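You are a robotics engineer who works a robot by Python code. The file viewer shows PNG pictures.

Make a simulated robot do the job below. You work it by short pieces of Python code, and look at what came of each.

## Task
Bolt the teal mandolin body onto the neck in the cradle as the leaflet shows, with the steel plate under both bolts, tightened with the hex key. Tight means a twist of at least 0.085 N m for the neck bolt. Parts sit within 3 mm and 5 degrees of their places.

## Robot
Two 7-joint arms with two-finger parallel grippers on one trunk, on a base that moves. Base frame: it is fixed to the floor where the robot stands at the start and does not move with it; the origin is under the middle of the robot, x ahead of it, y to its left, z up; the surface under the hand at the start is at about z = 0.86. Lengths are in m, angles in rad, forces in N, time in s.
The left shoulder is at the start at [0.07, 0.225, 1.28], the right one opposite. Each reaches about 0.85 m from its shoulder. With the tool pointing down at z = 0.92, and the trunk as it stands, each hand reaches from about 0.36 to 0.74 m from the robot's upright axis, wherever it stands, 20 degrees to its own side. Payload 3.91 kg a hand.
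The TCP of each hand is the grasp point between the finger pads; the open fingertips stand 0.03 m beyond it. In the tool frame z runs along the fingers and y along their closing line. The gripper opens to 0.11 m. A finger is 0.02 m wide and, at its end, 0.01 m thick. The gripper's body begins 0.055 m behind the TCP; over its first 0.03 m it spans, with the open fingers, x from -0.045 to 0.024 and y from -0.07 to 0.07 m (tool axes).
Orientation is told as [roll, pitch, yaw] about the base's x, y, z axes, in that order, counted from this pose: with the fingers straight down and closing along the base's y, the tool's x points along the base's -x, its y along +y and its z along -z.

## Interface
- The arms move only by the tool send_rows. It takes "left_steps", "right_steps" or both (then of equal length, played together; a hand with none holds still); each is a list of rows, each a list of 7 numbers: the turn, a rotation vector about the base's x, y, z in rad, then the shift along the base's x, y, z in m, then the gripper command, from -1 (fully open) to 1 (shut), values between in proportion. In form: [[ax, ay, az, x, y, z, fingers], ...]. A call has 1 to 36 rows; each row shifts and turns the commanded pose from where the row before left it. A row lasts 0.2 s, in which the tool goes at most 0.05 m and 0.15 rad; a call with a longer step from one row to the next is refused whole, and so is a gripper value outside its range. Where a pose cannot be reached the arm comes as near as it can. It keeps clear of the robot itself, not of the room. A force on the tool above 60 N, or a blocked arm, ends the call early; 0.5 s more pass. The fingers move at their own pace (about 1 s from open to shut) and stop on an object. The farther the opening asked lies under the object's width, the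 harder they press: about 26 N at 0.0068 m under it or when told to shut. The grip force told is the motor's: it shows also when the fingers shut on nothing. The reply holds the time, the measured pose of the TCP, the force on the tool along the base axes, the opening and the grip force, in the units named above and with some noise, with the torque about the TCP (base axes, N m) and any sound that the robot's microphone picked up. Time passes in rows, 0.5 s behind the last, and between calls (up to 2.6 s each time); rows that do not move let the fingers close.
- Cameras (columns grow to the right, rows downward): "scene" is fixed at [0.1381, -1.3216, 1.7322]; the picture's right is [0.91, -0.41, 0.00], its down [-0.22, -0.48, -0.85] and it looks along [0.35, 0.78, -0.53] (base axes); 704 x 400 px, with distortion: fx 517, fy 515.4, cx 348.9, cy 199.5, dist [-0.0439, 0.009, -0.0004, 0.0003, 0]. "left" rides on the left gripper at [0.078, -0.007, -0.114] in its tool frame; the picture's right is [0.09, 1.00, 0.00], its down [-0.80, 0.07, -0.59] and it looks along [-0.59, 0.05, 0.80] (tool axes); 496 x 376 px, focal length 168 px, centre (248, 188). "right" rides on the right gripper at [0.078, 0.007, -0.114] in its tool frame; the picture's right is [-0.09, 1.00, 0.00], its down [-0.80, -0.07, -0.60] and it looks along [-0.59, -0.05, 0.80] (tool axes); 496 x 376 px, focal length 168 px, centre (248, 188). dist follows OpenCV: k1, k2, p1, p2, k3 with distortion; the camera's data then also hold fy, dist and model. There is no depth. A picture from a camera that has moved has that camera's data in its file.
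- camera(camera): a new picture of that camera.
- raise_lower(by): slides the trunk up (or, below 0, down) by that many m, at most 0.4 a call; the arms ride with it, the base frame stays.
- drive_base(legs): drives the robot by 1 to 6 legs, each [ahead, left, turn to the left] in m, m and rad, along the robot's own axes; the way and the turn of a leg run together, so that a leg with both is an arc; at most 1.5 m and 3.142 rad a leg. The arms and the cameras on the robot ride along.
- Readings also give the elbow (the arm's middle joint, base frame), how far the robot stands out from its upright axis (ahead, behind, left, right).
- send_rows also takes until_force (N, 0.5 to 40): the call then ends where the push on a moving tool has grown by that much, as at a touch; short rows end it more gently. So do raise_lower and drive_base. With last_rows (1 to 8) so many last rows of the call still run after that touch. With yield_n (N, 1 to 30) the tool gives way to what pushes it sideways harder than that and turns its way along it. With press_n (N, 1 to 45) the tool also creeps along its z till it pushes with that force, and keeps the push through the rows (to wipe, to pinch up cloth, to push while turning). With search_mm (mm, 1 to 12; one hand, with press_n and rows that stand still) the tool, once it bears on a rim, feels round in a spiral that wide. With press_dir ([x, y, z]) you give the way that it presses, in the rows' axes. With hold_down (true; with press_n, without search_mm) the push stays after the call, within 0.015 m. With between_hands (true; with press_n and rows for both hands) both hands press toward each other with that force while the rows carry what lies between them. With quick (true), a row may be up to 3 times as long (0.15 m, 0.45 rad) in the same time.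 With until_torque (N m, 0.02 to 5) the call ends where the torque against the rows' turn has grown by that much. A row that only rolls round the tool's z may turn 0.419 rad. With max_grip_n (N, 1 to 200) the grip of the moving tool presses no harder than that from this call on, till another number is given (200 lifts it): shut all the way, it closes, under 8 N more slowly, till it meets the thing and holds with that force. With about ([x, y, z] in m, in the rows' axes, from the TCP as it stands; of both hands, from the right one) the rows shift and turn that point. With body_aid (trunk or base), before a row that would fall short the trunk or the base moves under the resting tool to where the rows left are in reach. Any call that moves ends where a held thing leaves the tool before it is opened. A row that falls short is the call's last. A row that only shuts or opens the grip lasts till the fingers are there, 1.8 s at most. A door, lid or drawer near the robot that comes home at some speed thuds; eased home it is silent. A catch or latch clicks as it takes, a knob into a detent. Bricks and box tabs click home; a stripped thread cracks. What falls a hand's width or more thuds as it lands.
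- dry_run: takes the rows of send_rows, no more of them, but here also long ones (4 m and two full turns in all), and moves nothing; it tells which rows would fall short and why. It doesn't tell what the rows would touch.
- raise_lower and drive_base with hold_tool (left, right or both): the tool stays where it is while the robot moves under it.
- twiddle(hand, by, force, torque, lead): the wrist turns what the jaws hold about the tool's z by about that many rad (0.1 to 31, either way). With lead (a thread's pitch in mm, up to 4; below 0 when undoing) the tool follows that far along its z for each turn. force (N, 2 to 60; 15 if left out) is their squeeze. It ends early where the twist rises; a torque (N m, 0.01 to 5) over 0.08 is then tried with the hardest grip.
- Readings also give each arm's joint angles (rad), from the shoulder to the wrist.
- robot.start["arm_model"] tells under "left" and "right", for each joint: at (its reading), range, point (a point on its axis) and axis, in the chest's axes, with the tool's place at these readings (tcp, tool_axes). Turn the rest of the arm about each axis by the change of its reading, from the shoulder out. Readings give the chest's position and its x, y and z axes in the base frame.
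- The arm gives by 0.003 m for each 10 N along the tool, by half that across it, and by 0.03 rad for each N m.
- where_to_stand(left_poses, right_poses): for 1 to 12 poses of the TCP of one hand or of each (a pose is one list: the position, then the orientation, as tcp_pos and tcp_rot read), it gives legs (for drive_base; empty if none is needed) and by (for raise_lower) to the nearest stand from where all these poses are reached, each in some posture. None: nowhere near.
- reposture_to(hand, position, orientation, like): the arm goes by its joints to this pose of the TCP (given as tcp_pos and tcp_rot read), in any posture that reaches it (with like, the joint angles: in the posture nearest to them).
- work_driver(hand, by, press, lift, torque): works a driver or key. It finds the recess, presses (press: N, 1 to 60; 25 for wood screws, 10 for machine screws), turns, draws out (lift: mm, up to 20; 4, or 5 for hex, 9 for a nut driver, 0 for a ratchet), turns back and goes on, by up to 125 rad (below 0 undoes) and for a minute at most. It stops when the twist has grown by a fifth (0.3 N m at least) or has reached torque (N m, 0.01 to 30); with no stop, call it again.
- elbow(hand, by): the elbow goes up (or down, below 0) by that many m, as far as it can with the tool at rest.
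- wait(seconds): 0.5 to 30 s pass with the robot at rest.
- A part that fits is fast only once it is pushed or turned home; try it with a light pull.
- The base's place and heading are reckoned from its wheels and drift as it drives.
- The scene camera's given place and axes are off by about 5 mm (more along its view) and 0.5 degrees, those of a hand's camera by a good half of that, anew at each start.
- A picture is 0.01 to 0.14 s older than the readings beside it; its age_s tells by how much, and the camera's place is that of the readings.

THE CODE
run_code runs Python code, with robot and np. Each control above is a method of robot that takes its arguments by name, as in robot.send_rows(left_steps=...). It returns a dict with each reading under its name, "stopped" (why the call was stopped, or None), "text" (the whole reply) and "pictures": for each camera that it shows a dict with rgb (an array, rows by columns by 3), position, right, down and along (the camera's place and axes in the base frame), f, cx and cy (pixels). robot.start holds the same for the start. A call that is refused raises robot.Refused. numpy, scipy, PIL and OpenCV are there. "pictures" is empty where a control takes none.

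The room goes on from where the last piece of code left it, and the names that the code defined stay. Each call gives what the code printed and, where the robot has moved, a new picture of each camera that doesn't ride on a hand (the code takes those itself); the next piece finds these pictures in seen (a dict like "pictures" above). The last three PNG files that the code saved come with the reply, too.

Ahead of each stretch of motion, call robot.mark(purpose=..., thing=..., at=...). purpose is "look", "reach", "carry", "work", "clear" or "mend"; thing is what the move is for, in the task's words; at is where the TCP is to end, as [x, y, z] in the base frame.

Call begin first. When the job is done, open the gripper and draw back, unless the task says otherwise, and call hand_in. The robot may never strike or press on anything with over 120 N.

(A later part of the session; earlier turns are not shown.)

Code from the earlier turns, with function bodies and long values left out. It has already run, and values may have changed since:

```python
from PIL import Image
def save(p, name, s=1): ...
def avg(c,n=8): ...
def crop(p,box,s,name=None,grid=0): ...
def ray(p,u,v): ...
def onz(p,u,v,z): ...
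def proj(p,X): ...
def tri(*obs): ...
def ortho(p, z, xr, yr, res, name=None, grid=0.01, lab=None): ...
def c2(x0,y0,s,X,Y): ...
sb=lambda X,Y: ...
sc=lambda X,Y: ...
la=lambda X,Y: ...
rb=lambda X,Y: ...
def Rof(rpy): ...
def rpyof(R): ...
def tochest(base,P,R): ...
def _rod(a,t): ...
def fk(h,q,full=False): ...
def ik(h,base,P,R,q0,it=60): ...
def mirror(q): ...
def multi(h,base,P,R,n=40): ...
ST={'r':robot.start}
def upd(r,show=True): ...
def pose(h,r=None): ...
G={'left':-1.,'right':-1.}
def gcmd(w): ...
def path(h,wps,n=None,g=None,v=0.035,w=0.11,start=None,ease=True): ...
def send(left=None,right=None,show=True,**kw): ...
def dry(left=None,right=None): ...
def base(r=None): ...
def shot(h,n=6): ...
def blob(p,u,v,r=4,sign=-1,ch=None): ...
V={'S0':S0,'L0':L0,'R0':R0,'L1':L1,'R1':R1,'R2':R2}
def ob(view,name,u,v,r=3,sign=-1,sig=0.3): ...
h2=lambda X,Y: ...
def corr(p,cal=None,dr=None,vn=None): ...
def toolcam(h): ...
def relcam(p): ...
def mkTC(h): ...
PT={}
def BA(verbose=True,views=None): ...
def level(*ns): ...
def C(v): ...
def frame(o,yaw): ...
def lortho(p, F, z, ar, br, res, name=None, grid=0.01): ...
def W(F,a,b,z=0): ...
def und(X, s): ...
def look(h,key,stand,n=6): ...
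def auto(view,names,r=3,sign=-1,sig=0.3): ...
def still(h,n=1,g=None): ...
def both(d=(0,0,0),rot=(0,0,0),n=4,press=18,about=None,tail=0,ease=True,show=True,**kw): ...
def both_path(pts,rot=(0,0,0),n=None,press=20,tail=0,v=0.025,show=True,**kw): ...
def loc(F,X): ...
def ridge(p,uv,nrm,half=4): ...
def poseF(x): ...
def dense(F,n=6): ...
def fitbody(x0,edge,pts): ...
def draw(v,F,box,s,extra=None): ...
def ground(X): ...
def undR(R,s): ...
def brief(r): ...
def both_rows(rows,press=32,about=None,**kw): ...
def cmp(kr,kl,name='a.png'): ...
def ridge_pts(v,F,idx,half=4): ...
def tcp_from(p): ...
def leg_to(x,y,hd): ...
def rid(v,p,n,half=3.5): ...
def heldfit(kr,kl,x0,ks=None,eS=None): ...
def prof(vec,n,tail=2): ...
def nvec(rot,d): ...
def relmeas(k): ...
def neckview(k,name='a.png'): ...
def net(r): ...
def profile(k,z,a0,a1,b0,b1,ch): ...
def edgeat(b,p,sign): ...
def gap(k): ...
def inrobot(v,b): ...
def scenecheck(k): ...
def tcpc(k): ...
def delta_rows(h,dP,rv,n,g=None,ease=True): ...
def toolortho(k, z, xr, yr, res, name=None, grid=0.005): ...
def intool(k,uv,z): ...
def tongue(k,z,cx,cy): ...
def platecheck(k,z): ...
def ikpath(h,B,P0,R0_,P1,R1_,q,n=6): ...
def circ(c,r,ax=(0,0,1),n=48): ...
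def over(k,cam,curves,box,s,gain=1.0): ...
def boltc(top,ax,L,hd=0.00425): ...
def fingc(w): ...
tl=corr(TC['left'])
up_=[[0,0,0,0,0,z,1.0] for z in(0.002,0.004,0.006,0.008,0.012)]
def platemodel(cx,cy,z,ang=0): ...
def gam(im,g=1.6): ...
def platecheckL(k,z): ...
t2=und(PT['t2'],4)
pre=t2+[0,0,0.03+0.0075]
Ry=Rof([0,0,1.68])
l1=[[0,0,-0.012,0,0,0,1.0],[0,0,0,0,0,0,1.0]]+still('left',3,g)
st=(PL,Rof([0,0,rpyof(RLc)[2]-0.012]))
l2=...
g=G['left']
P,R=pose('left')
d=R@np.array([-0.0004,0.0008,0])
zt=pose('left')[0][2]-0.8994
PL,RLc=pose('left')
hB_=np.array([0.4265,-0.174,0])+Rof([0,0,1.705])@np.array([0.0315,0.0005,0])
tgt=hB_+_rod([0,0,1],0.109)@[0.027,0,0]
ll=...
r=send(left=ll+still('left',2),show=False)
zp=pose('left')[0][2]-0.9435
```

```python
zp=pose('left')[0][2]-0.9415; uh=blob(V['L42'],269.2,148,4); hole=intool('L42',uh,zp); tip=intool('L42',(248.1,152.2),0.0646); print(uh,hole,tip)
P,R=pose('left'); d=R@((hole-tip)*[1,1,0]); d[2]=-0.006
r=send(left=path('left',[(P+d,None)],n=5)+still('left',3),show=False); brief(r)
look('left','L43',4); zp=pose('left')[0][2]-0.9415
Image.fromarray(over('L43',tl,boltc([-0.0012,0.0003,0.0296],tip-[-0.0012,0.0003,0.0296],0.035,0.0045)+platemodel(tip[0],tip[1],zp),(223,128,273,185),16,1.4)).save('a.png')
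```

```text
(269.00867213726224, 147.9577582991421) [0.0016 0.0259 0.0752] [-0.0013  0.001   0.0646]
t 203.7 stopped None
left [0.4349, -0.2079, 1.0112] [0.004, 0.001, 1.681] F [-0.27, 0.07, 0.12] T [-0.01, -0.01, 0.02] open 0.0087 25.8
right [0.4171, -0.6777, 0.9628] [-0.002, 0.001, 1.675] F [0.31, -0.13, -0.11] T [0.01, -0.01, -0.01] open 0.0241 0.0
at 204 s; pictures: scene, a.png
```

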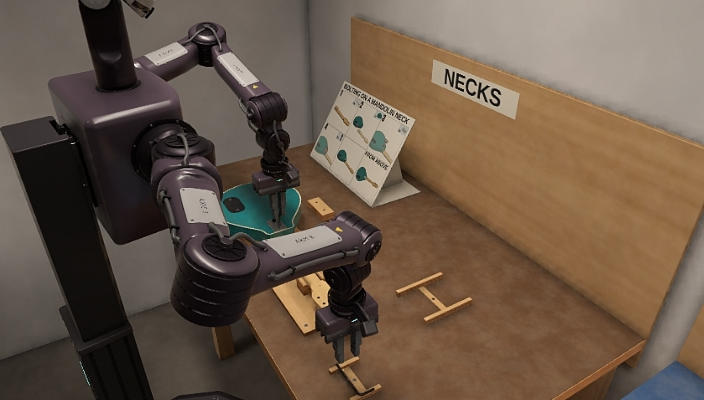

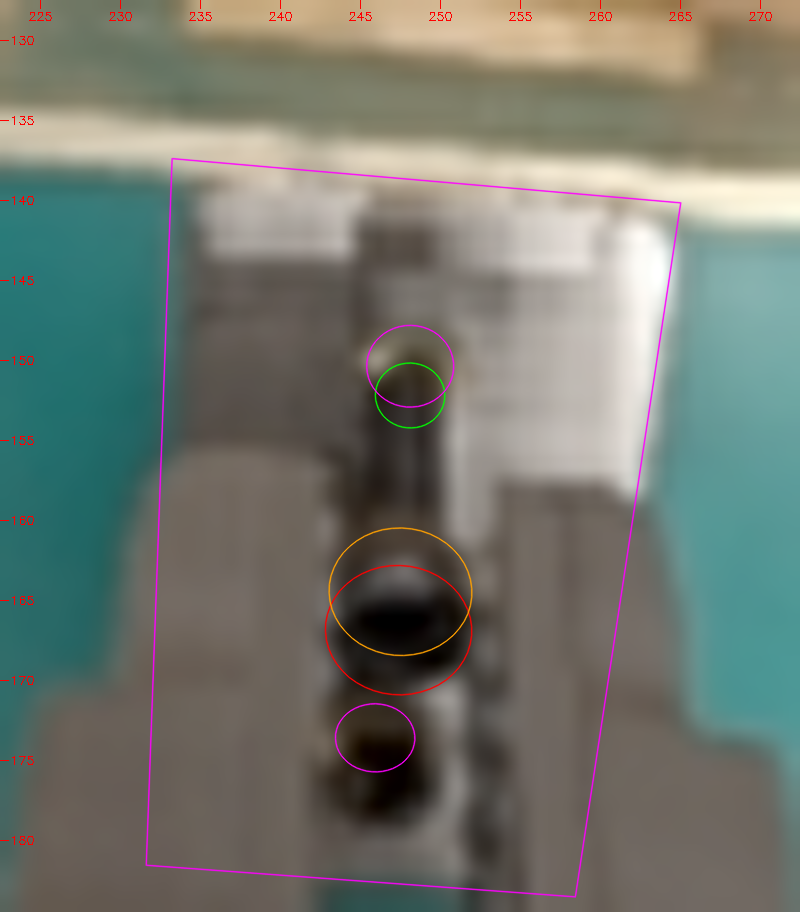

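```python
P,R=pose('left'); d=R@np.array([-0.0004,0.0001,0])
rows=[[0,0,0,float(d[0]),float(d[1]),-0.001,1.0]]+[[0,0,0,0,0,-0.001,1.0]]*8+[[0,0,0,0,0,-0.0025,1.0]]*7+[[0,0,0,0,0,-0.001,1.0]]*10
r=send(left=rows,until_force=3,show=False); brief(r)
look('left','L44',4); zp=pose('left')[0][2]-0.9415; print(zp)
Image.fromarray(over('L44',tl,platemodel(tip[0],tip[1],zp)+boltc([-0.0012,0.0003,0.0296],[0,0,1],zp-0.0296,0.0045),(220,135,275,200),15,1.4)).save('a.png')
```

```text
t 208.2 stopped stopped in row 20 (left hand): the force on the tool changed by as much as was asked; the commanded pose now lies on the row's line, as far along as the tool got
left [0.4321, -0.206, 0.9819] [0.007, 0.0, 1.681] F [-2.5, 0.4, -0.3] T [-0.01, 0.1, -0.03] open 0.0085 26.3
right [0.4169, -0.6777, 0.9629] [-0.002, 0.001, 1.675] F [0.0, 0.1, 0.1] T [-0.03, 0.02, -0.02] open 0.0241 0.1
  ! stopped in row 20 (left hand): the force on the tool changed by as much as was asked; the commanded pose now lies on the row's line, as far along as the tool got
0.04039999999999999
at 208 s; pictures: scene, a.png
```

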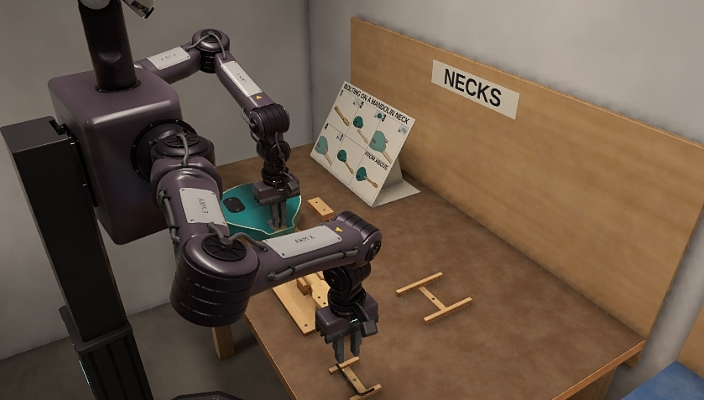

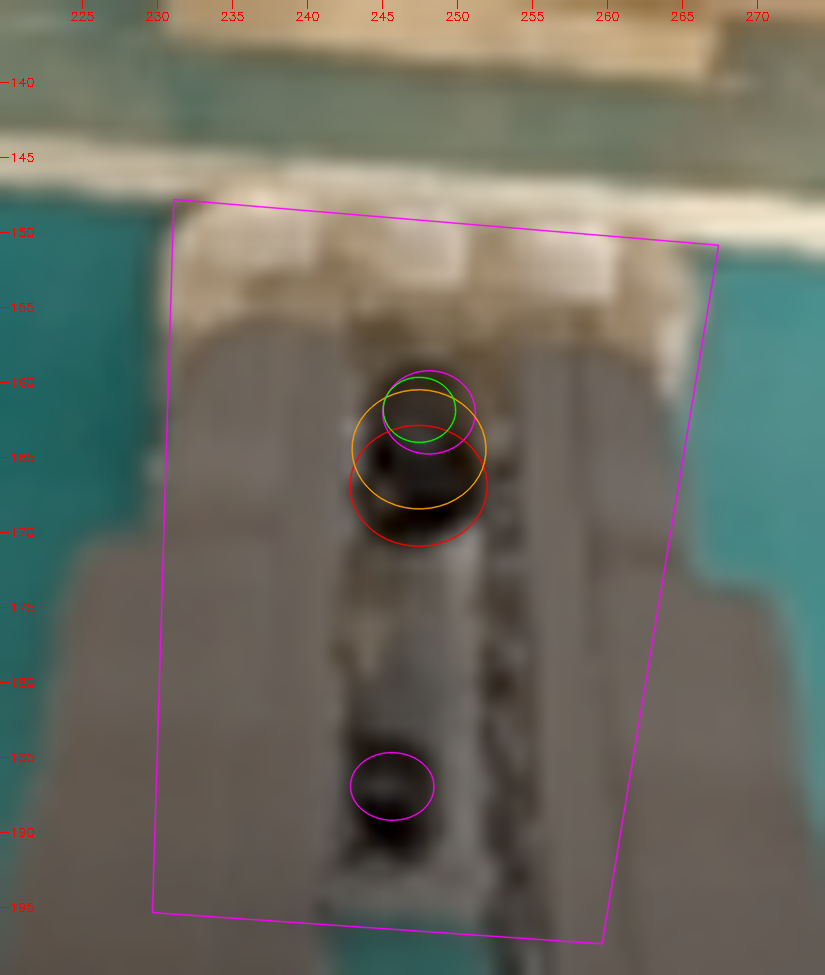

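```python
robot.mark(purpose='work',thing='neck bolt',at=[0.431,-0.206,0.976])
r=send(left=[[0,0,0,-0.0008,0.0001,0,1.0]]+still('left',8),press_n=4,show=False); brief(r)
look('left','L45',4); zp=pose('left')[0][2]-0.9415; print(zp)
Image.fromarray(over('L45',tl,platemodel(tip[0],0.0003,zp)+boltc([-0.0012,0.0003,0.0296],[0,0,1],zp-0.0296,0.0045),(220,135,275,200),15,1.4)).save('a.png')
```

```text
t 210.2 stopped None
left [0.4319, -0.2059, 0.9814] [0.006, 0.0, 1.681] F [-2.69, 1.01, 3.66] T [-0.01, 0.03, 0.0] open 0.0083 25.8
right [0.4168, -0.6776, 0.9629] [-0.002, 0.001, 1.675] F [-0.03, -0.23, -0.01] T [-0.01, 0.0, -0.02] open 0.0241 0.1
0.03990000000000005
at 210 s; pictures: scene, a.png
```

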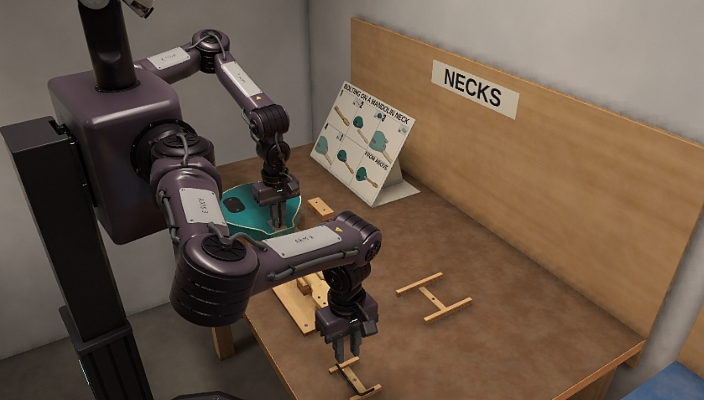

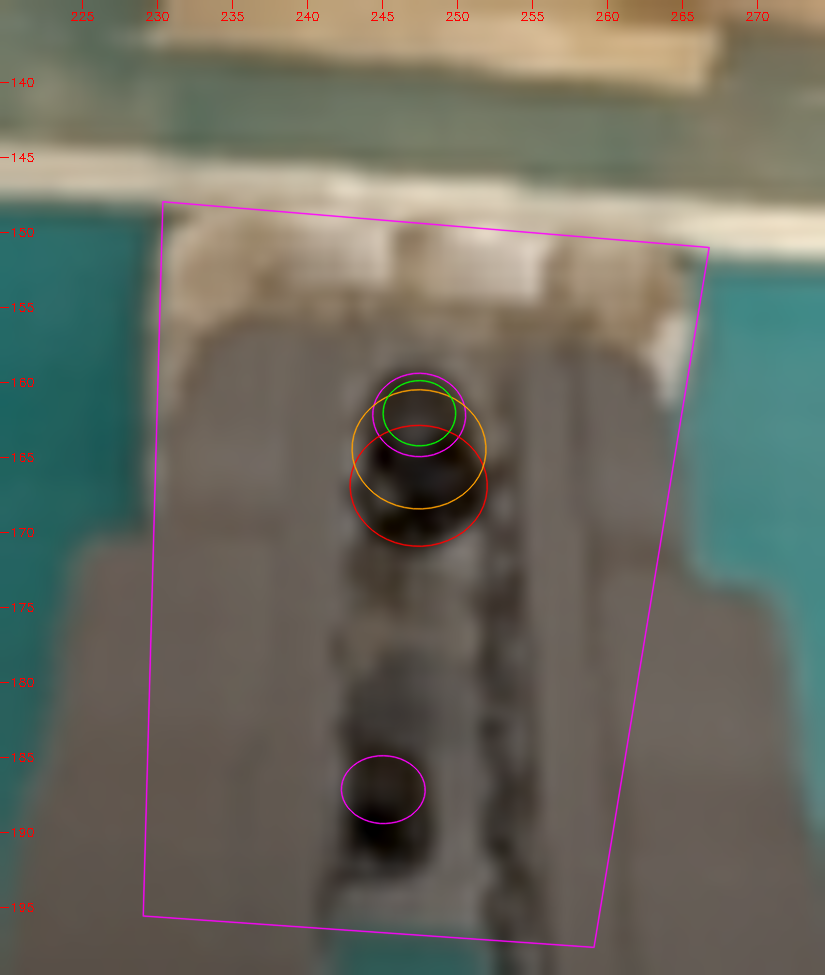

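```python
r=send(left=[[0,0,0,-0.0006,0.0002,0,1.0]]*2+still('left',6),press_n=4,show=False); brief(r)
look('left','L46',4); zp=pose('left')[0][2]-0.9415; print(zp)
Image.fromarray(over('L46',tl,platemodel(tip[0],0.0003,zp)+boltc([-0.0012,0.0003,0.0296],[0,0,1],zp-0.0296,0.0045),(220,135,275,200),15,1.4)).save('a.png')
```

```text
t 212.0 stopped None
left [0.4318, -0.2059, 0.9814] [0.005, 0.001, 1.681] F [-1.02, 0.7, 3.82] T [0.05, 0.0, -0.02] open 0.0083 25.6
right [0.4169, -0.6777, 0.9629] [-0.002, 0.001, 1.675] F [-0.15, -0.14, -0.03] T [-0.01, 0.0, 0.01] open 0.0241 0.1
0.03990000000000005
at 212 s; pictures: scene, a.png
```

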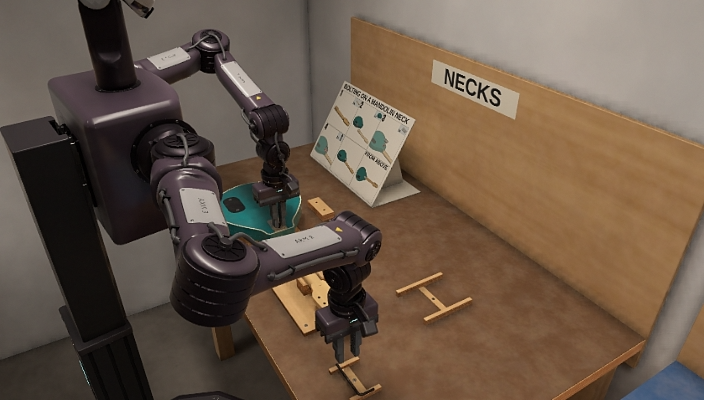

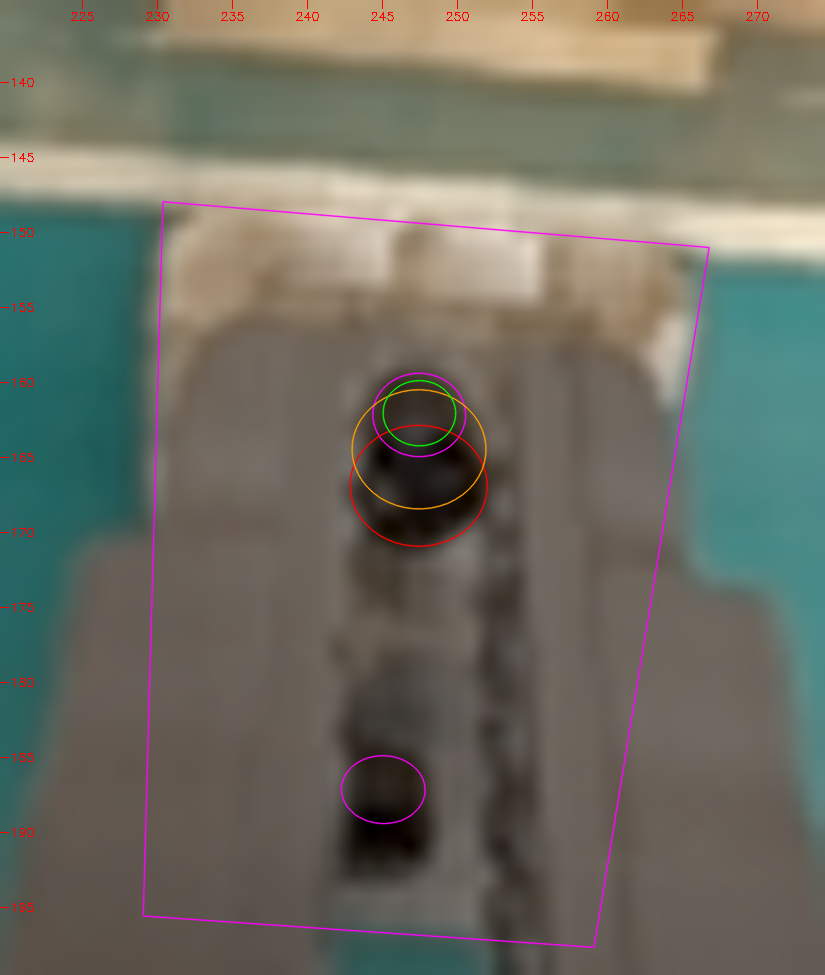

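```python
P,R=pose('left'); d=R@np.array([-0.0009,0,0])+[-0.0003,0,0]; g=gcmd(0.0165)
r=send(left=still('left',2,g)+[[0,0,0,float(d[0]),float(d[1]),-0.0012,g],[0,0,0,0,0,-0.0006,g],[0,0,0,0,0,0,g]],show=False); brief(r)
look('left','L47',4); zp=pose('left')[0][2]-0.9415; print(zp)
Image.fromarray(gam(toolortho('L47',zp,(-0.05,0.02),(-0.025,0.025),0.0001,None))).save('a.png')
```

```text
t 214.4 stopped None
left [0.4324, -0.2053, 0.9772] [0.006, 0.0, 1.681] F [0.0, 0.2, 0.0] T [0.0, -0.03, 0.02] open 0.0165 0.1
right [0.417, -0.6776, 0.9629] [-0.002, 0.001, 1.675] F [0.4, 0.5, 0.7] T [0.01, -0.01, -0.02] open 0.0241 0.1
0.035699999999999954
at 214 s; pictures: scene, a.png
```

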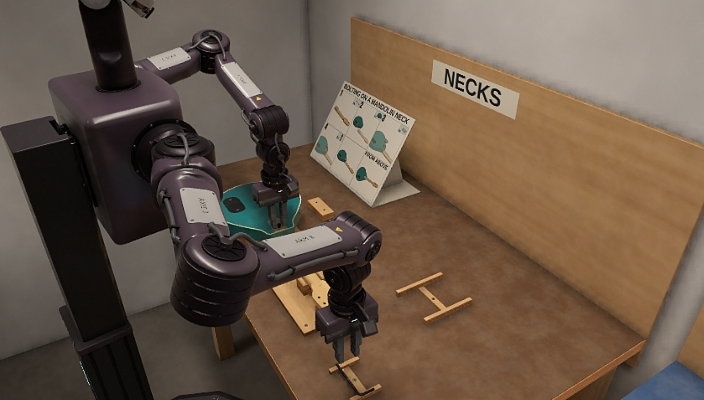

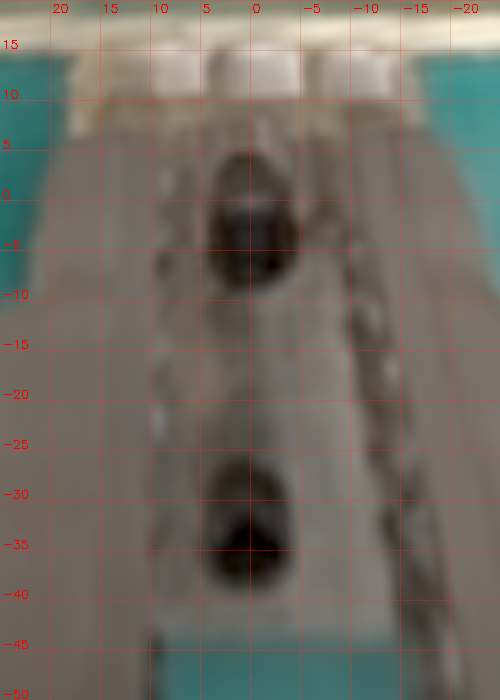

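```python
P,R=pose('left'); d=R@np.array([0.0012,-0.0003,0]); g=G['left']
r=send(left=[[0,0,0,float(d[0]),float(d[1]),0.0012,g],[0,0,0,0,0,0,g]],show=False); brief(r)
r=upd(robot.twiddle(hand='left',by=28,force=8,torque=0.04,lead=0.8),False); brief(r); print(r['left_joint angles'])
G['left']=gcmd(r['left_opening'])
look('left','L48',4); zp=pose('left')[0][2]-0.9415; print(zp)
Image.fromarray(gam(toolortho('L48',zp,(-0.05,0.05),(-0.045,0.045),0.0001,None))).save('a.png')
```

```text
t 215.0 stopped None
left [0.4314, -0.2064, 0.9775] [0.006, 0.0, 1.681] F [0.4, -0.6, 0.0] T [0.02, 0.01, 0.0] open 0.0165 0.0
right [0.417, -0.6778, 0.9628] [-0.002, 0.001, 1.675] F [0.5, 0.1, 0.1] T [-0.02, -0.02, 0.01] open 0.0241 0.0
t 279.5 stopped None
left [0.4325, -0.2068, 0.9766] [0.01, -0.002, 0.263] F [-0.29, -0.11, -0.23] T [-0.03, 0.0, -0.02] open 0.0168 0.0
right [0.4171, -0.6777, 0.9628] [-0.002, 0.001, 1.674] F [-0.08, 0.06, 0.08] T [-0.04, 0.0, -0.04] open 0.0241 0.0
  ! fingers rolled: 20.246
  ! strokes: 7
[1.833, 0.164, -2.117, 1.899, -1.026, 0.087, -3.009]
0.03510000000000002
at 280 s; pictures: scene, a.png
```

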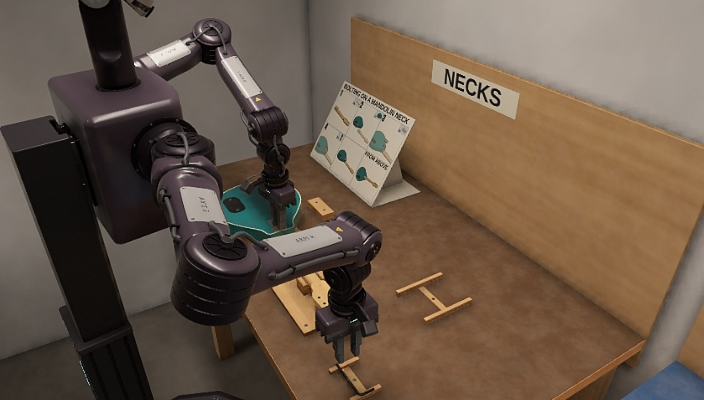

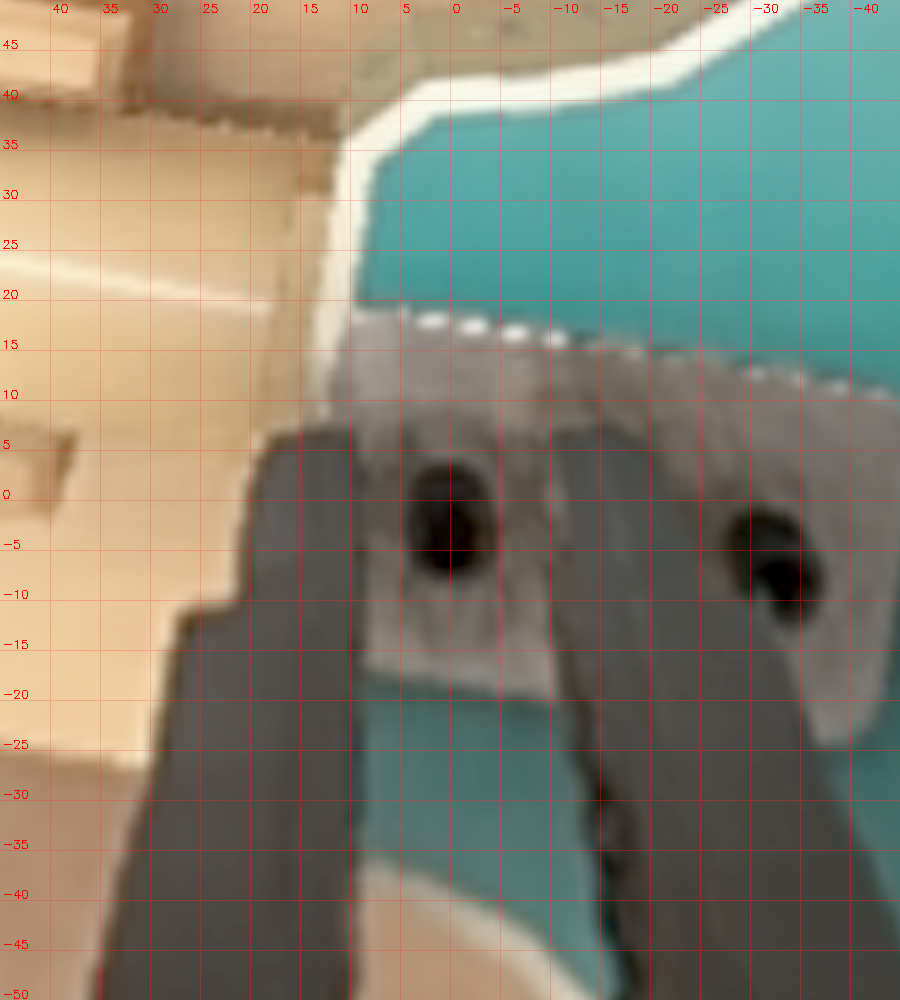

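```python
print(r['text']); print([k for k in r.keys()])
look('right','R49',4)
zk=pose('right')[0][2]-0.870
Image.fromarray(gam(toolortho('R49',zk,(-0.06,0.07),(-0.05,0.05),0.000125,None,0.005),1.2)).save('a.png')
print(zk)
```

```text
time: 279.5
left_tcp_pos: [0.4325, -0.2068, 0.9766]
left_tcp_rot: [0.01, -0.002, 0.263]
left_contact_force: [-0.9, -0.3, -0.1]
left_mean force: [-0.29, -0.11, -0.23]
left_wrist_torque: [-0.03, 0.0, -0.02]
left_opening: 0.0168
left_grasp_force: 0.0
left_joint angles: [1.833, 0.164, -2.117, 1.899, -1.026, 0.087, -3.009]
left_elbow: [0.3523, 0.0257, 1.389]
right_tcp_pos: [0.4171, -0.6777, 0.9628]
right_tcp_rot: [-0.002, 0.001, 1.674]
right_contact_force: [-0.6, 0.7, -0.4]
right_mean force: [-0.08, 0.06, 0.08]
right_wrist_torque: [-0.04, 0.0, -0.04]
right_opening: 0.0241
right_grasp_force: 0.0
right_joint angles: [1.515, 1.927, -1.894, 2.192, -1.246, -0.202, 0.37]
right_elbow: [0.1782, -0.8099, 1.3214]
trunk travel left (down, up): [-0.815, 0.125]
robot x, y, heading: [0.0683, -0.311, 0.243]
stands out: [0.423, 0.265, 0.324, 0.58]
chest position: [0.0737, -0.3106, 1.3212]
chest axes: [[0.9698, 0.2438, -0.0028], [-0.2438, 0.9698, 0.002], [0.0032, -0.0012, 1.0]]
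fingers rolled: 20.246
strokes: 7
['stopped', 'text', 'time', 'left_tcp_pos', 'left_tcp_rot', 'left_contact_force', 'left_mean force', 'left_wrist_torque', 'left_opening', 'left_grasp_force', 'left_joint angles', 'left_elbow', 'right_tcp_pos', 'right_tcp_rot', 'right_contact_force', 'right_mean force', 'right_wrist_torque', 'right_opening', 'right_grasp_force', 'right_joint angles', 'right_elbow', 'trunk travel left (down, up)', 'robot x, y, heading', 'stands out', 'chest position', 'chest axes', 'fingers rolled', 'strokes', 'pictures']
0.0928
at 280 s; pictures: a.png
```

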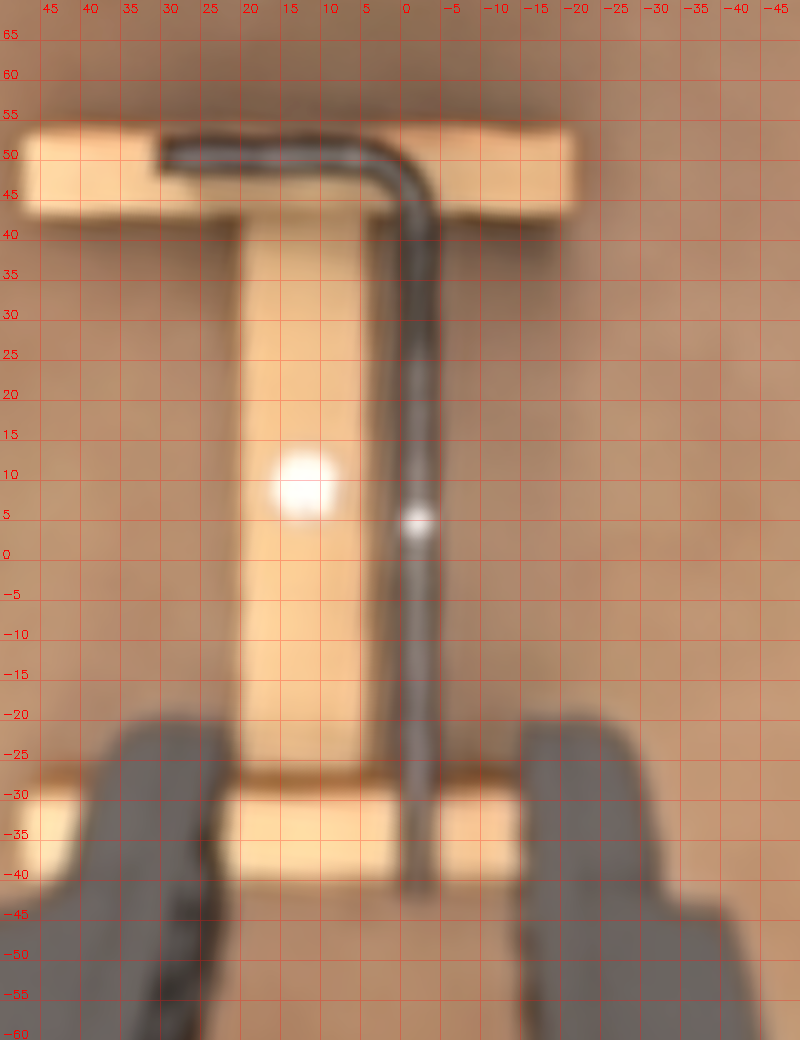

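```python
B=base(); Rb=_rod([0,0,1],B[2]); Hk=np.array([B[0],B[1],0])+Rb@np.array([0.45,-0.15,1.07]); az,el=1.3,0.8
zR=Rb@np.array([np.cos(az)*np.cos(el),np.sin(az)*np.cos(el),-np.sin(el)]); t=np.array([0,0,-1.])-zR*(-zR[2]); t/=np.linalg.norm(t)
RRh=np.c_[-t,np.cross(zR,-t),zR]; xL=RRh[:,1]; RLh=np.c_[xL,np.cross(t,xL),t]; print(Hk,rpyof(RRh),rpyof(RLh),RLh[:,1]@zR)
PL,RLc=pose('left'); PR,RRc=pose('right')
waitL=Hk-0.125*t
Rmid=Rof([0,0,1.5])
ll=path('left',[(PL+[0,0,0.03],None),(PL+[0.03,-0.01,0.10],Rmid),(waitL,RLh)],v=0.035,w=0.125,g=G['left'])
for row in ll[3:]: row[6]=gcmd(0.03)
d=RRc@np.array([-0.008,0.0022,0]); d[2]=0.8975+0.006-PR[2]
rr=path('right',[(PR+d,Rof([0,0,1.675]))],n=9,g=gcmd(0.02)); rr+=still('right',len(ll)-len(rr),gcmd(0.02))
print(len(ll)); dry(ll,rr)
q=ST['r']['left_joint angles']
for P0,R0_,P1,R1_ in((PL,RLc,PL+[0.03,-0.01,0.10],Rmid),(PL+[0.03,-0.01,0.10],Rmid,waitL,RLh)):
    q,e,m,tr,a=ikpath('left',B,P0,R0_,P1,R1_,q); print(q,e,m,tr,a)
```

```text
[ 0.5412 -0.3483  1.07  ] [ 0.      0.7708 -1.5986] [0.8    0.     3.1138] -0.9999999999999999
27
every row is in reach
[ 2.0546  0.171  -2.0206  1.8702 -1.0903  0.3565 -1.779 ] 2.5020943278529207e-16 0.22877699053714906 1.2299519879200522 1.2370265346762812
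[ 1.6321  0.5186 -1.5719  1.633  -0.9242  0.5429 -0.5149] 4.0436549343196473e-16 0.38959332374177125 1.2641190615442555 1.7600384462913858
at 280 s; pictures: scene
```

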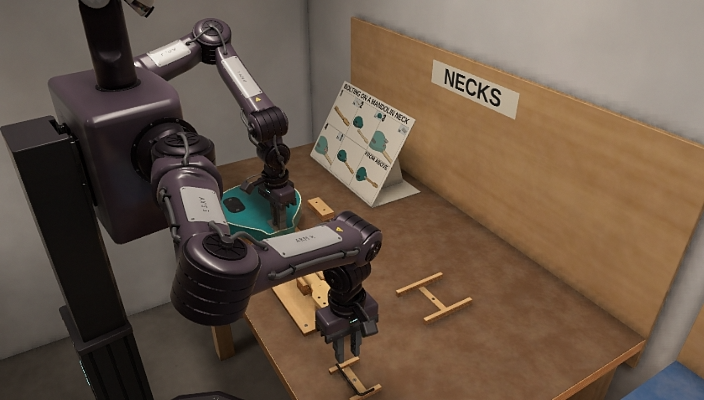

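```python
robot.mark(purpose='reach',thing='hex key',at=[float(x) for x in PR+d-[0,0,0.006]])
r=send(ll,rr,max_grip_n=200,show=False); brief(r); print(r['left_joint angles'],r['right_joint angles'])
look('right','R50',4); zk=pose('right')[0][2]-0.870; print(zk)
Image.fromarray(gam(toolortho('R50',zk,(-0.045,0.07),(-0.04,0.05),0.000125,None,0.005),1.2)).save('a.png')
```

```text
t 285.5 stopped None
left [0.5437, -0.2575, 1.1554] [0.794, -0.005, 3.11] F [0.4, -0.8, 0.0] T [0.03, 0.0, 0.0] open 0.0299 0.1
right [0.4143, -0.6701, 0.9032] [0.0, 0.001, 1.674] F [0.0, 0.9, 0.9] T [0.02, 0.0, -0.02] open 0.0198 0.1
[1.506, 0.494, -1.405, 1.602, -1.079, 0.459, -0.607] [1.433, 1.794, -2.08, 2.086, -0.976, -0.276, 0.34]
0.03320000000000001
at 286 s; pictures: scene, a.png
```

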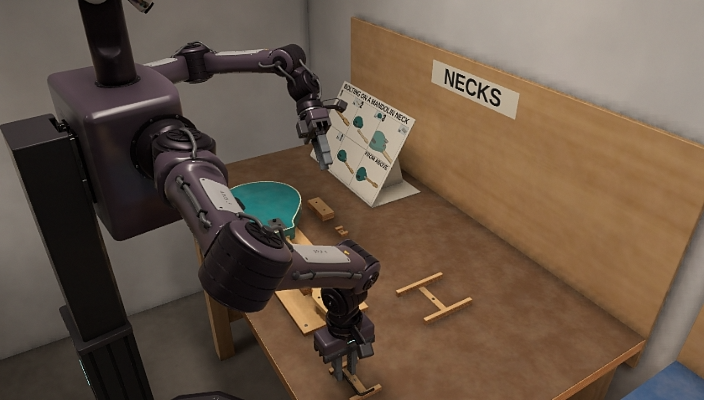

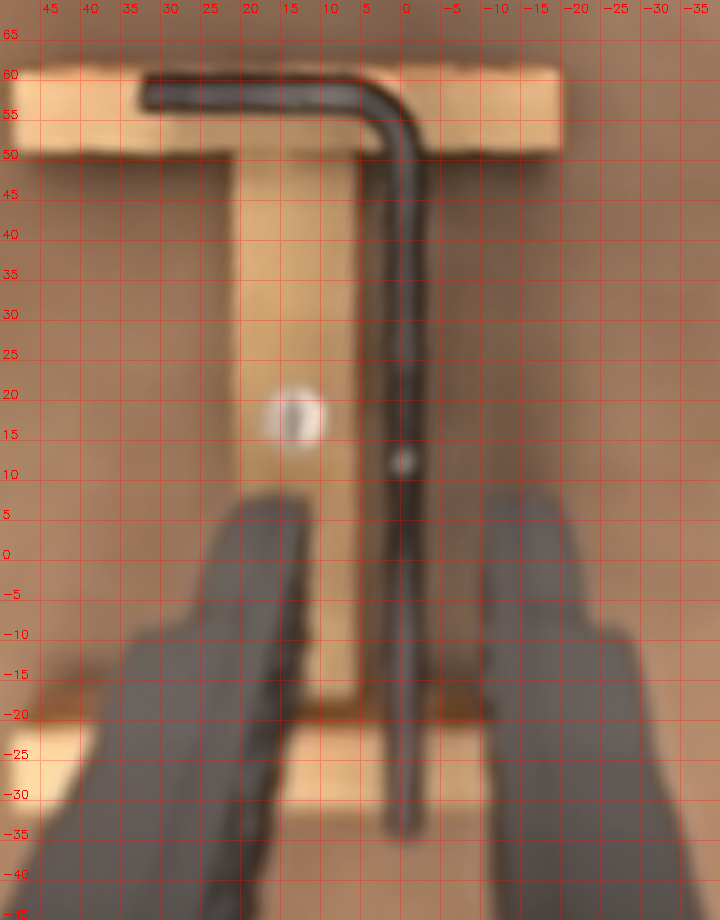

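```python
g=G['right']; P,R=pose('right'); d=R@np.array([0,0.0005,0])
r=send(right=[[0,0,0,float(d[0]),float(d[1]),-0.003,g],[0,0,0,0,0,-0.003,g],[0,0,0,0,0,-0.0012,g],[0,0,0,0,0,0,g],[0,0,0,0,0,0,1.0]],show=False); brief(r)
KEYPICK=pose('right')
look('right','R51',4)
robot.mark(purpose='carry',thing='hex key',at=[float(x) for x in Hk-0.026*zR])
if r['right_opening']<0.006 and r['right_grasp_force']>20:
    r=send(right=[[0,0,0,0,0,z,1.0] for z in(0.003,0.007,0.012,0.014)],show=False); brief(r)
look('right','R52',4)
Image.fromarray(np.hstack([gam(toolortho(k,0.026,(-0.045,0.07),(-0.025,0.045),0.000125,None,0.005),1.2) for k in('R51','R52')])).save('a.png')
```

```text
t 287.1 stopped None
left [0.5435, -0.2574, 1.1556] [0.794, -0.003, 3.11] F [0.27, -0.01, -0.03] T [0.02, 0.01, -0.03] open 0.0299 0.1
right [0.413, -0.6691, 0.8955] [0.002, 0.0, 1.676] F [0.12, 0.13, 0.21] T [0.0, 0.02, -0.03] open 0.0049 26.3
t 288.3 stopped None
left [0.5432, -0.2573, 1.1557] [0.794, -0.003, 3.11] F [-0.1, 0.3, -0.2] T [0.01, 0.02, -0.01] open 0.0299 0.0
right [0.4128, -0.669, 0.935] [0.001, 0.0, 1.676] F [0.0, 0.4, 0.1] T [0.02, 0.01, -0.02] open 0.0045 26.2
at 288 s; pictures: scene, a.png
```

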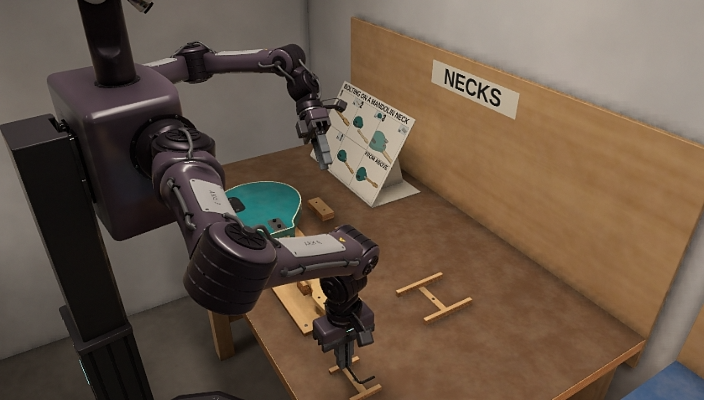

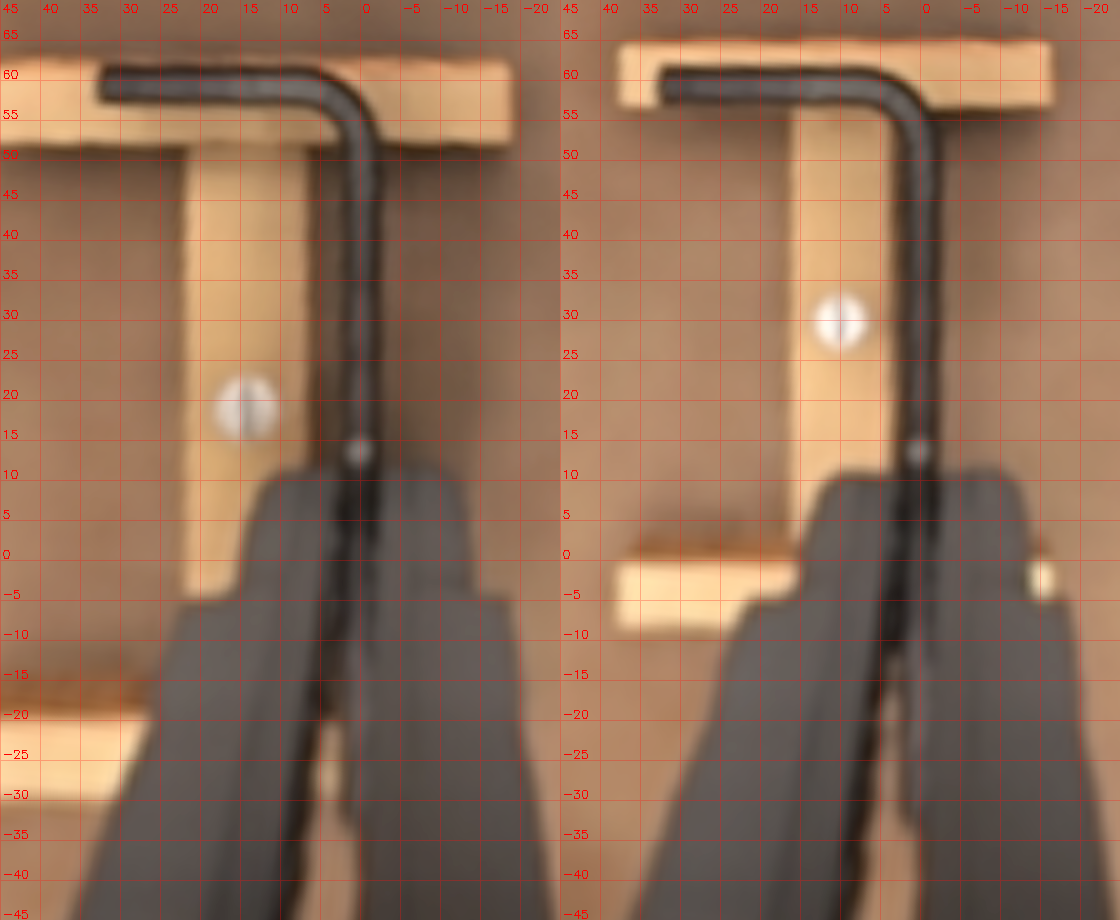

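```python
PR,RRc=pose('right'); fin=Hk-0.0255*zR
w1=(PR+[0.015,0.02,0.07],Rof([0,0,2.5])); w2=(PR+[0.06,0.12,0.11],Rof([0,0.2,3.7])); w3=(fin+0.04*t+[0,-0.02,0.005],RRh); w4=(fin,RRh)
rr=path('right',[w1,w2,w3,w4],v=0.035,w=0.13); print(len(rr)); dry(right=rr)
q=ST['r']['right_joint angles']; prev=(PR,RRc)
for w_ in(w1,w2,w3,w4):
    q,e,m,tr,a=ikpath('right',B,*prev,*w_,q); print(q,round(e,4),m,tr,a); prev=w_
```

```text
28
every row is in reach
[ 1.0875  1.8587 -1.3931  2.2796 -1.2676 -0.0806 -0.2656] 0.0 0.19848261442356852 0.6377107508797555 0.8240005720676694
[ 0.786   1.6884 -0.9071  2.3956 -1.248  -0.1065 -1.1639] 0.0 0.11771478060077767 0.8983157070736617 1.2145277856986267
[ 0.7867  1.425  -0.9421  2.0647 -0.89    0.3371 -2.215 ] 0.0 0.1322778486069831 1.051059312469993 1.1262053366062508
[ 0.8672  1.2814 -0.9151  2.0843 -0.9848  0.2415 -2.1007] 0.0 0.428969994745398 0.14357480397483657 0.0
at 288 s; pictures: scene
```

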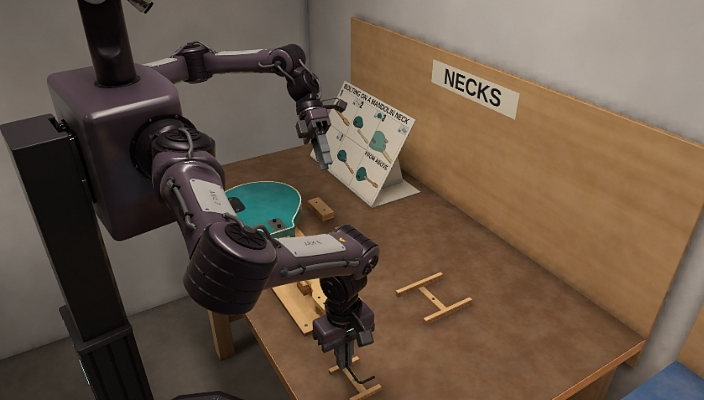

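```python
RR_OUT=(PR,RRc,w1,w2,w3,w4)
r=send(right=rr+still('right',1),show=False); brief(r); print(r['right_joint angles'],r['left_joint angles'])
look('right','R53',4); look('left','L53',4)
def keyc(P,R):  # key centre line for a right-hand grip at pose P,R
    pts=np.array([[-0.034,0,0.0255],[0.052,0,0.0255],[0.0575,-0.002,0.0255],[0.0595,-0.0075,0.0255],[0.0595,-0.0325,0.0255]]); return pts@R.T+P
Pr,Rr=tcpc('R53'); Pl,Rl=tcpc('L53')
print('key in left tool',(keyc(Pr,Rr)-Pl)@Rl); print('by readings',(keyc(*pose('right'))-pose('left')[0])@pose('left')[1])
Image.fromarray(over('L53',C('L53'),[(keyc(Pr,Rr),(255,0,0))]+[(c@Rr.T+Pr,col) for c,col in fingc(0.0045)],(190,90,310,215),8,1.5)).save('a.png')
Image.fromarray(over('R53',C('R53'),[(keyc(Pr,Rr),(255,0,0))]+[(c@Rl.T+Pl,col) for c,col in fingc(0.03)],(170,0,330,190),5,1.5)).save('b.png')
```

```text
t 294.4 stopped None
left [0.5435, -0.2577, 1.1557] [0.794, -0.003, 3.11] F [-0.4, -0.4, -0.3] T [0.0, 0.04, 0.01] open 0.0299 0.1
right [0.5411, -0.3662, 1.0845] [-0.001, 0.776, -1.602] F [0.5, 0.0, 0.2] T [0.02, -0.01, -0.01] open 0.0045 25.8
[1.431, 1.354, -1.592, 2.105, -0.775, 0.291, -2.056] [1.531, 0.499, -1.442, 1.613, -1.045, 0.473, -0.588]
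key in left tool [[ 0.0005 -0.0004  0.1608]
 [ 0.0002 -0.0004  0.0748]
 [-0.0018 -0.0004  0.0693]
 [-0.0073 -0.0004  0.0673]
 [-0.0323 -0.0004  0.0674]]
by readings [[ 0.0013 -0.0002  0.1613]
 [ 0.0011 -0.0002  0.0753]
 [-0.0009 -0.0002  0.0698]
 [-0.0064 -0.0003  0.0678]
 [-0.0314 -0.0003  0.0679]]
at 294 s; pictures: scene, a.png, b.png
```

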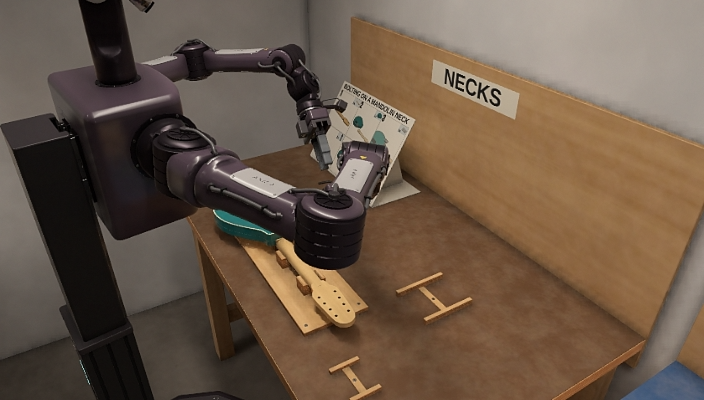

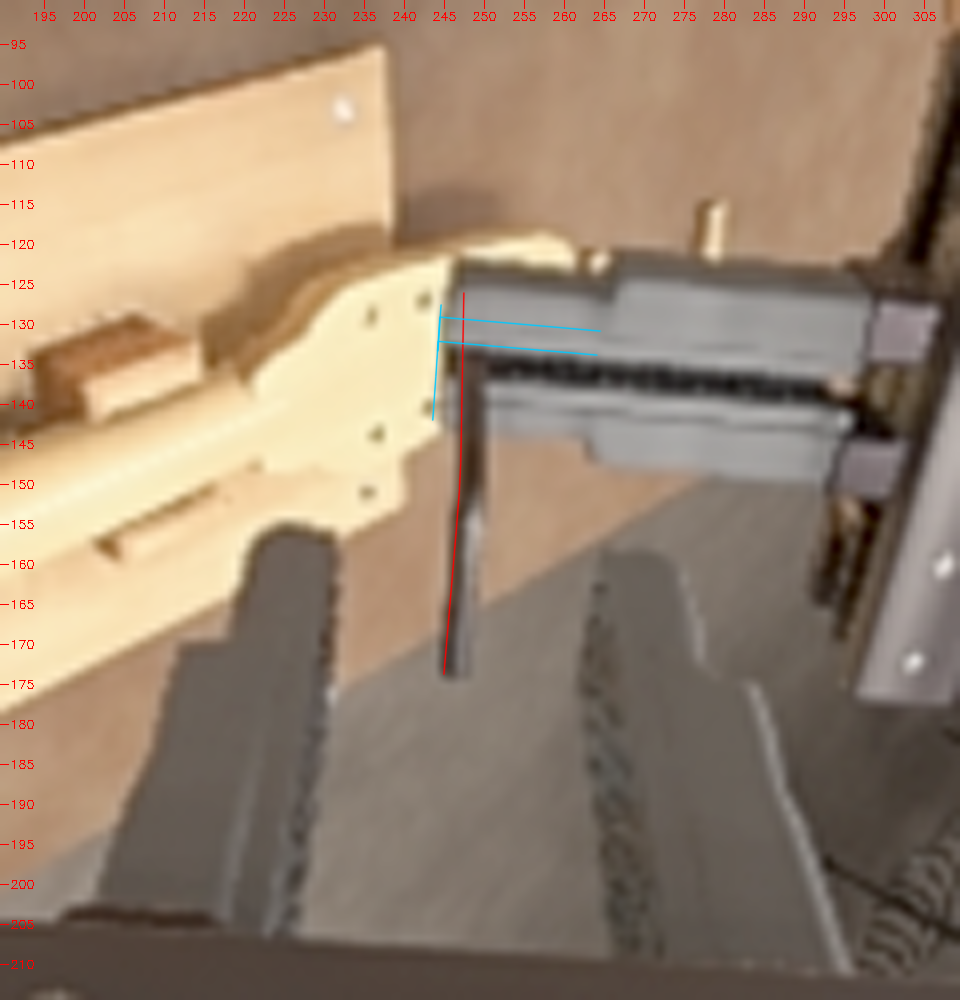

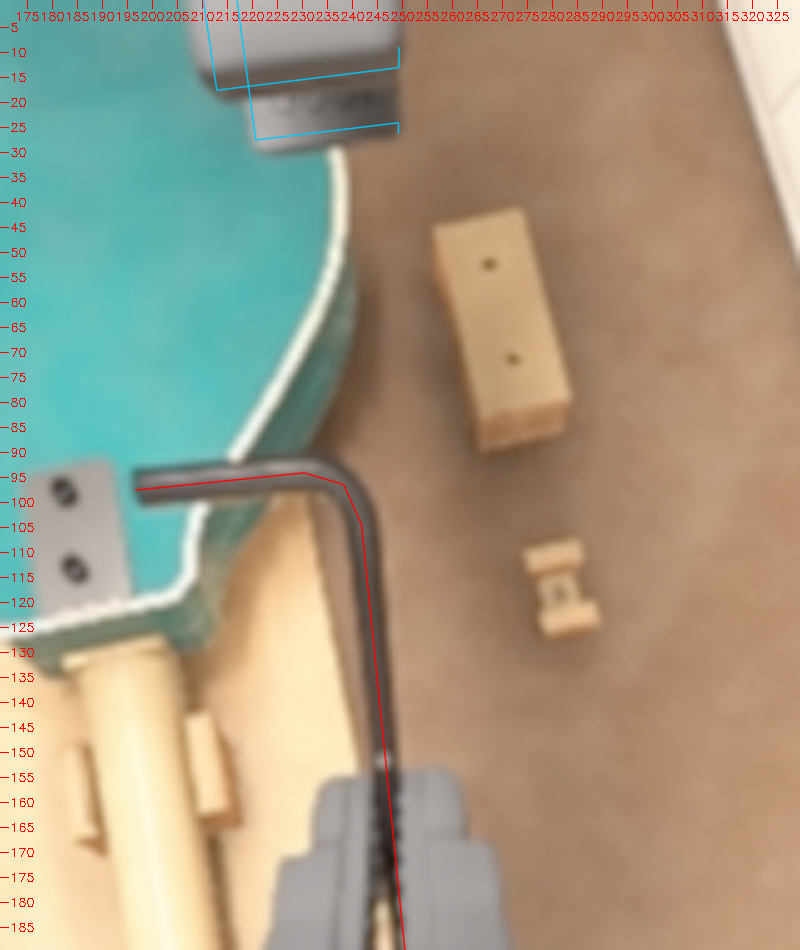

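```python
PL,RLc=pose('left'); d=RLc@np.array([0.0007,0.0014,0.0700]); g=gcmd(0.022)
ll=path('left',[(PL+d,None)],n=8,g=g)+still('left',2,g); dry(left=ll)
robot.mark(purpose='reach',thing='hex key',at=[float(x) for x in PL+d])
r=send(left=ll,show=False); brief(r)
look('right','R54',4); look('left','L54',4)
Pr,Rr=tcpc('R54'); Pl,Rl=tcpc('L54'); print('key in left tool',(keyc(Pr,Rr)-Pl)@Rl)
Image.fromarray(over('L54',tl,[(np.array([[0,0,0.09],[0,0,-0.003],[-0.0325,0,-0.003]]),(255,0,0))]+fingc(0.022),(210,125,285,212),11,1.5)).save('a.png')
Image.fromarray(gam(toolortho('R54',0.0255-0.0215,(-0.01,0.07),(-0.03,0.04),0.0001,None,0.005),1.4)).save('b.png')
Image.fromarray(over('R54',C('R54'),[(keyc(Pr,Rr),(255,0,0))]+[(c@Rl.T+Pl,col) for c,col in fingc(0.022)],(185,40,300,190),7,1.5)).save('c.png')
```

```text
every row is in reach
t 297.0 stopped None
left [0.5416, -0.3104, 1.108] [0.799, 0.001, 3.116] F [-0.01, 0.17, -0.26] T [0.03, 0.04, 0.01] open 0.0219 0.1
right [0.5412, -0.3662, 1.0844] [-0.001, 0.776, -1.602] F [0.11, 0.05, 0.0] T [-0.02, -0.01, -0.03] open 0.0045 26.2
key in left tool [[-0.0009 -0.0028  0.09  ]
 [-0.0006 -0.0025  0.004 ]
 [-0.0026 -0.0025 -0.0015]
 [-0.0081 -0.0025 -0.0035]
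 [-0.0331 -0.0025 -0.0036]]
at 297 s; pictures: scene, a.png, b.png, c.png
```

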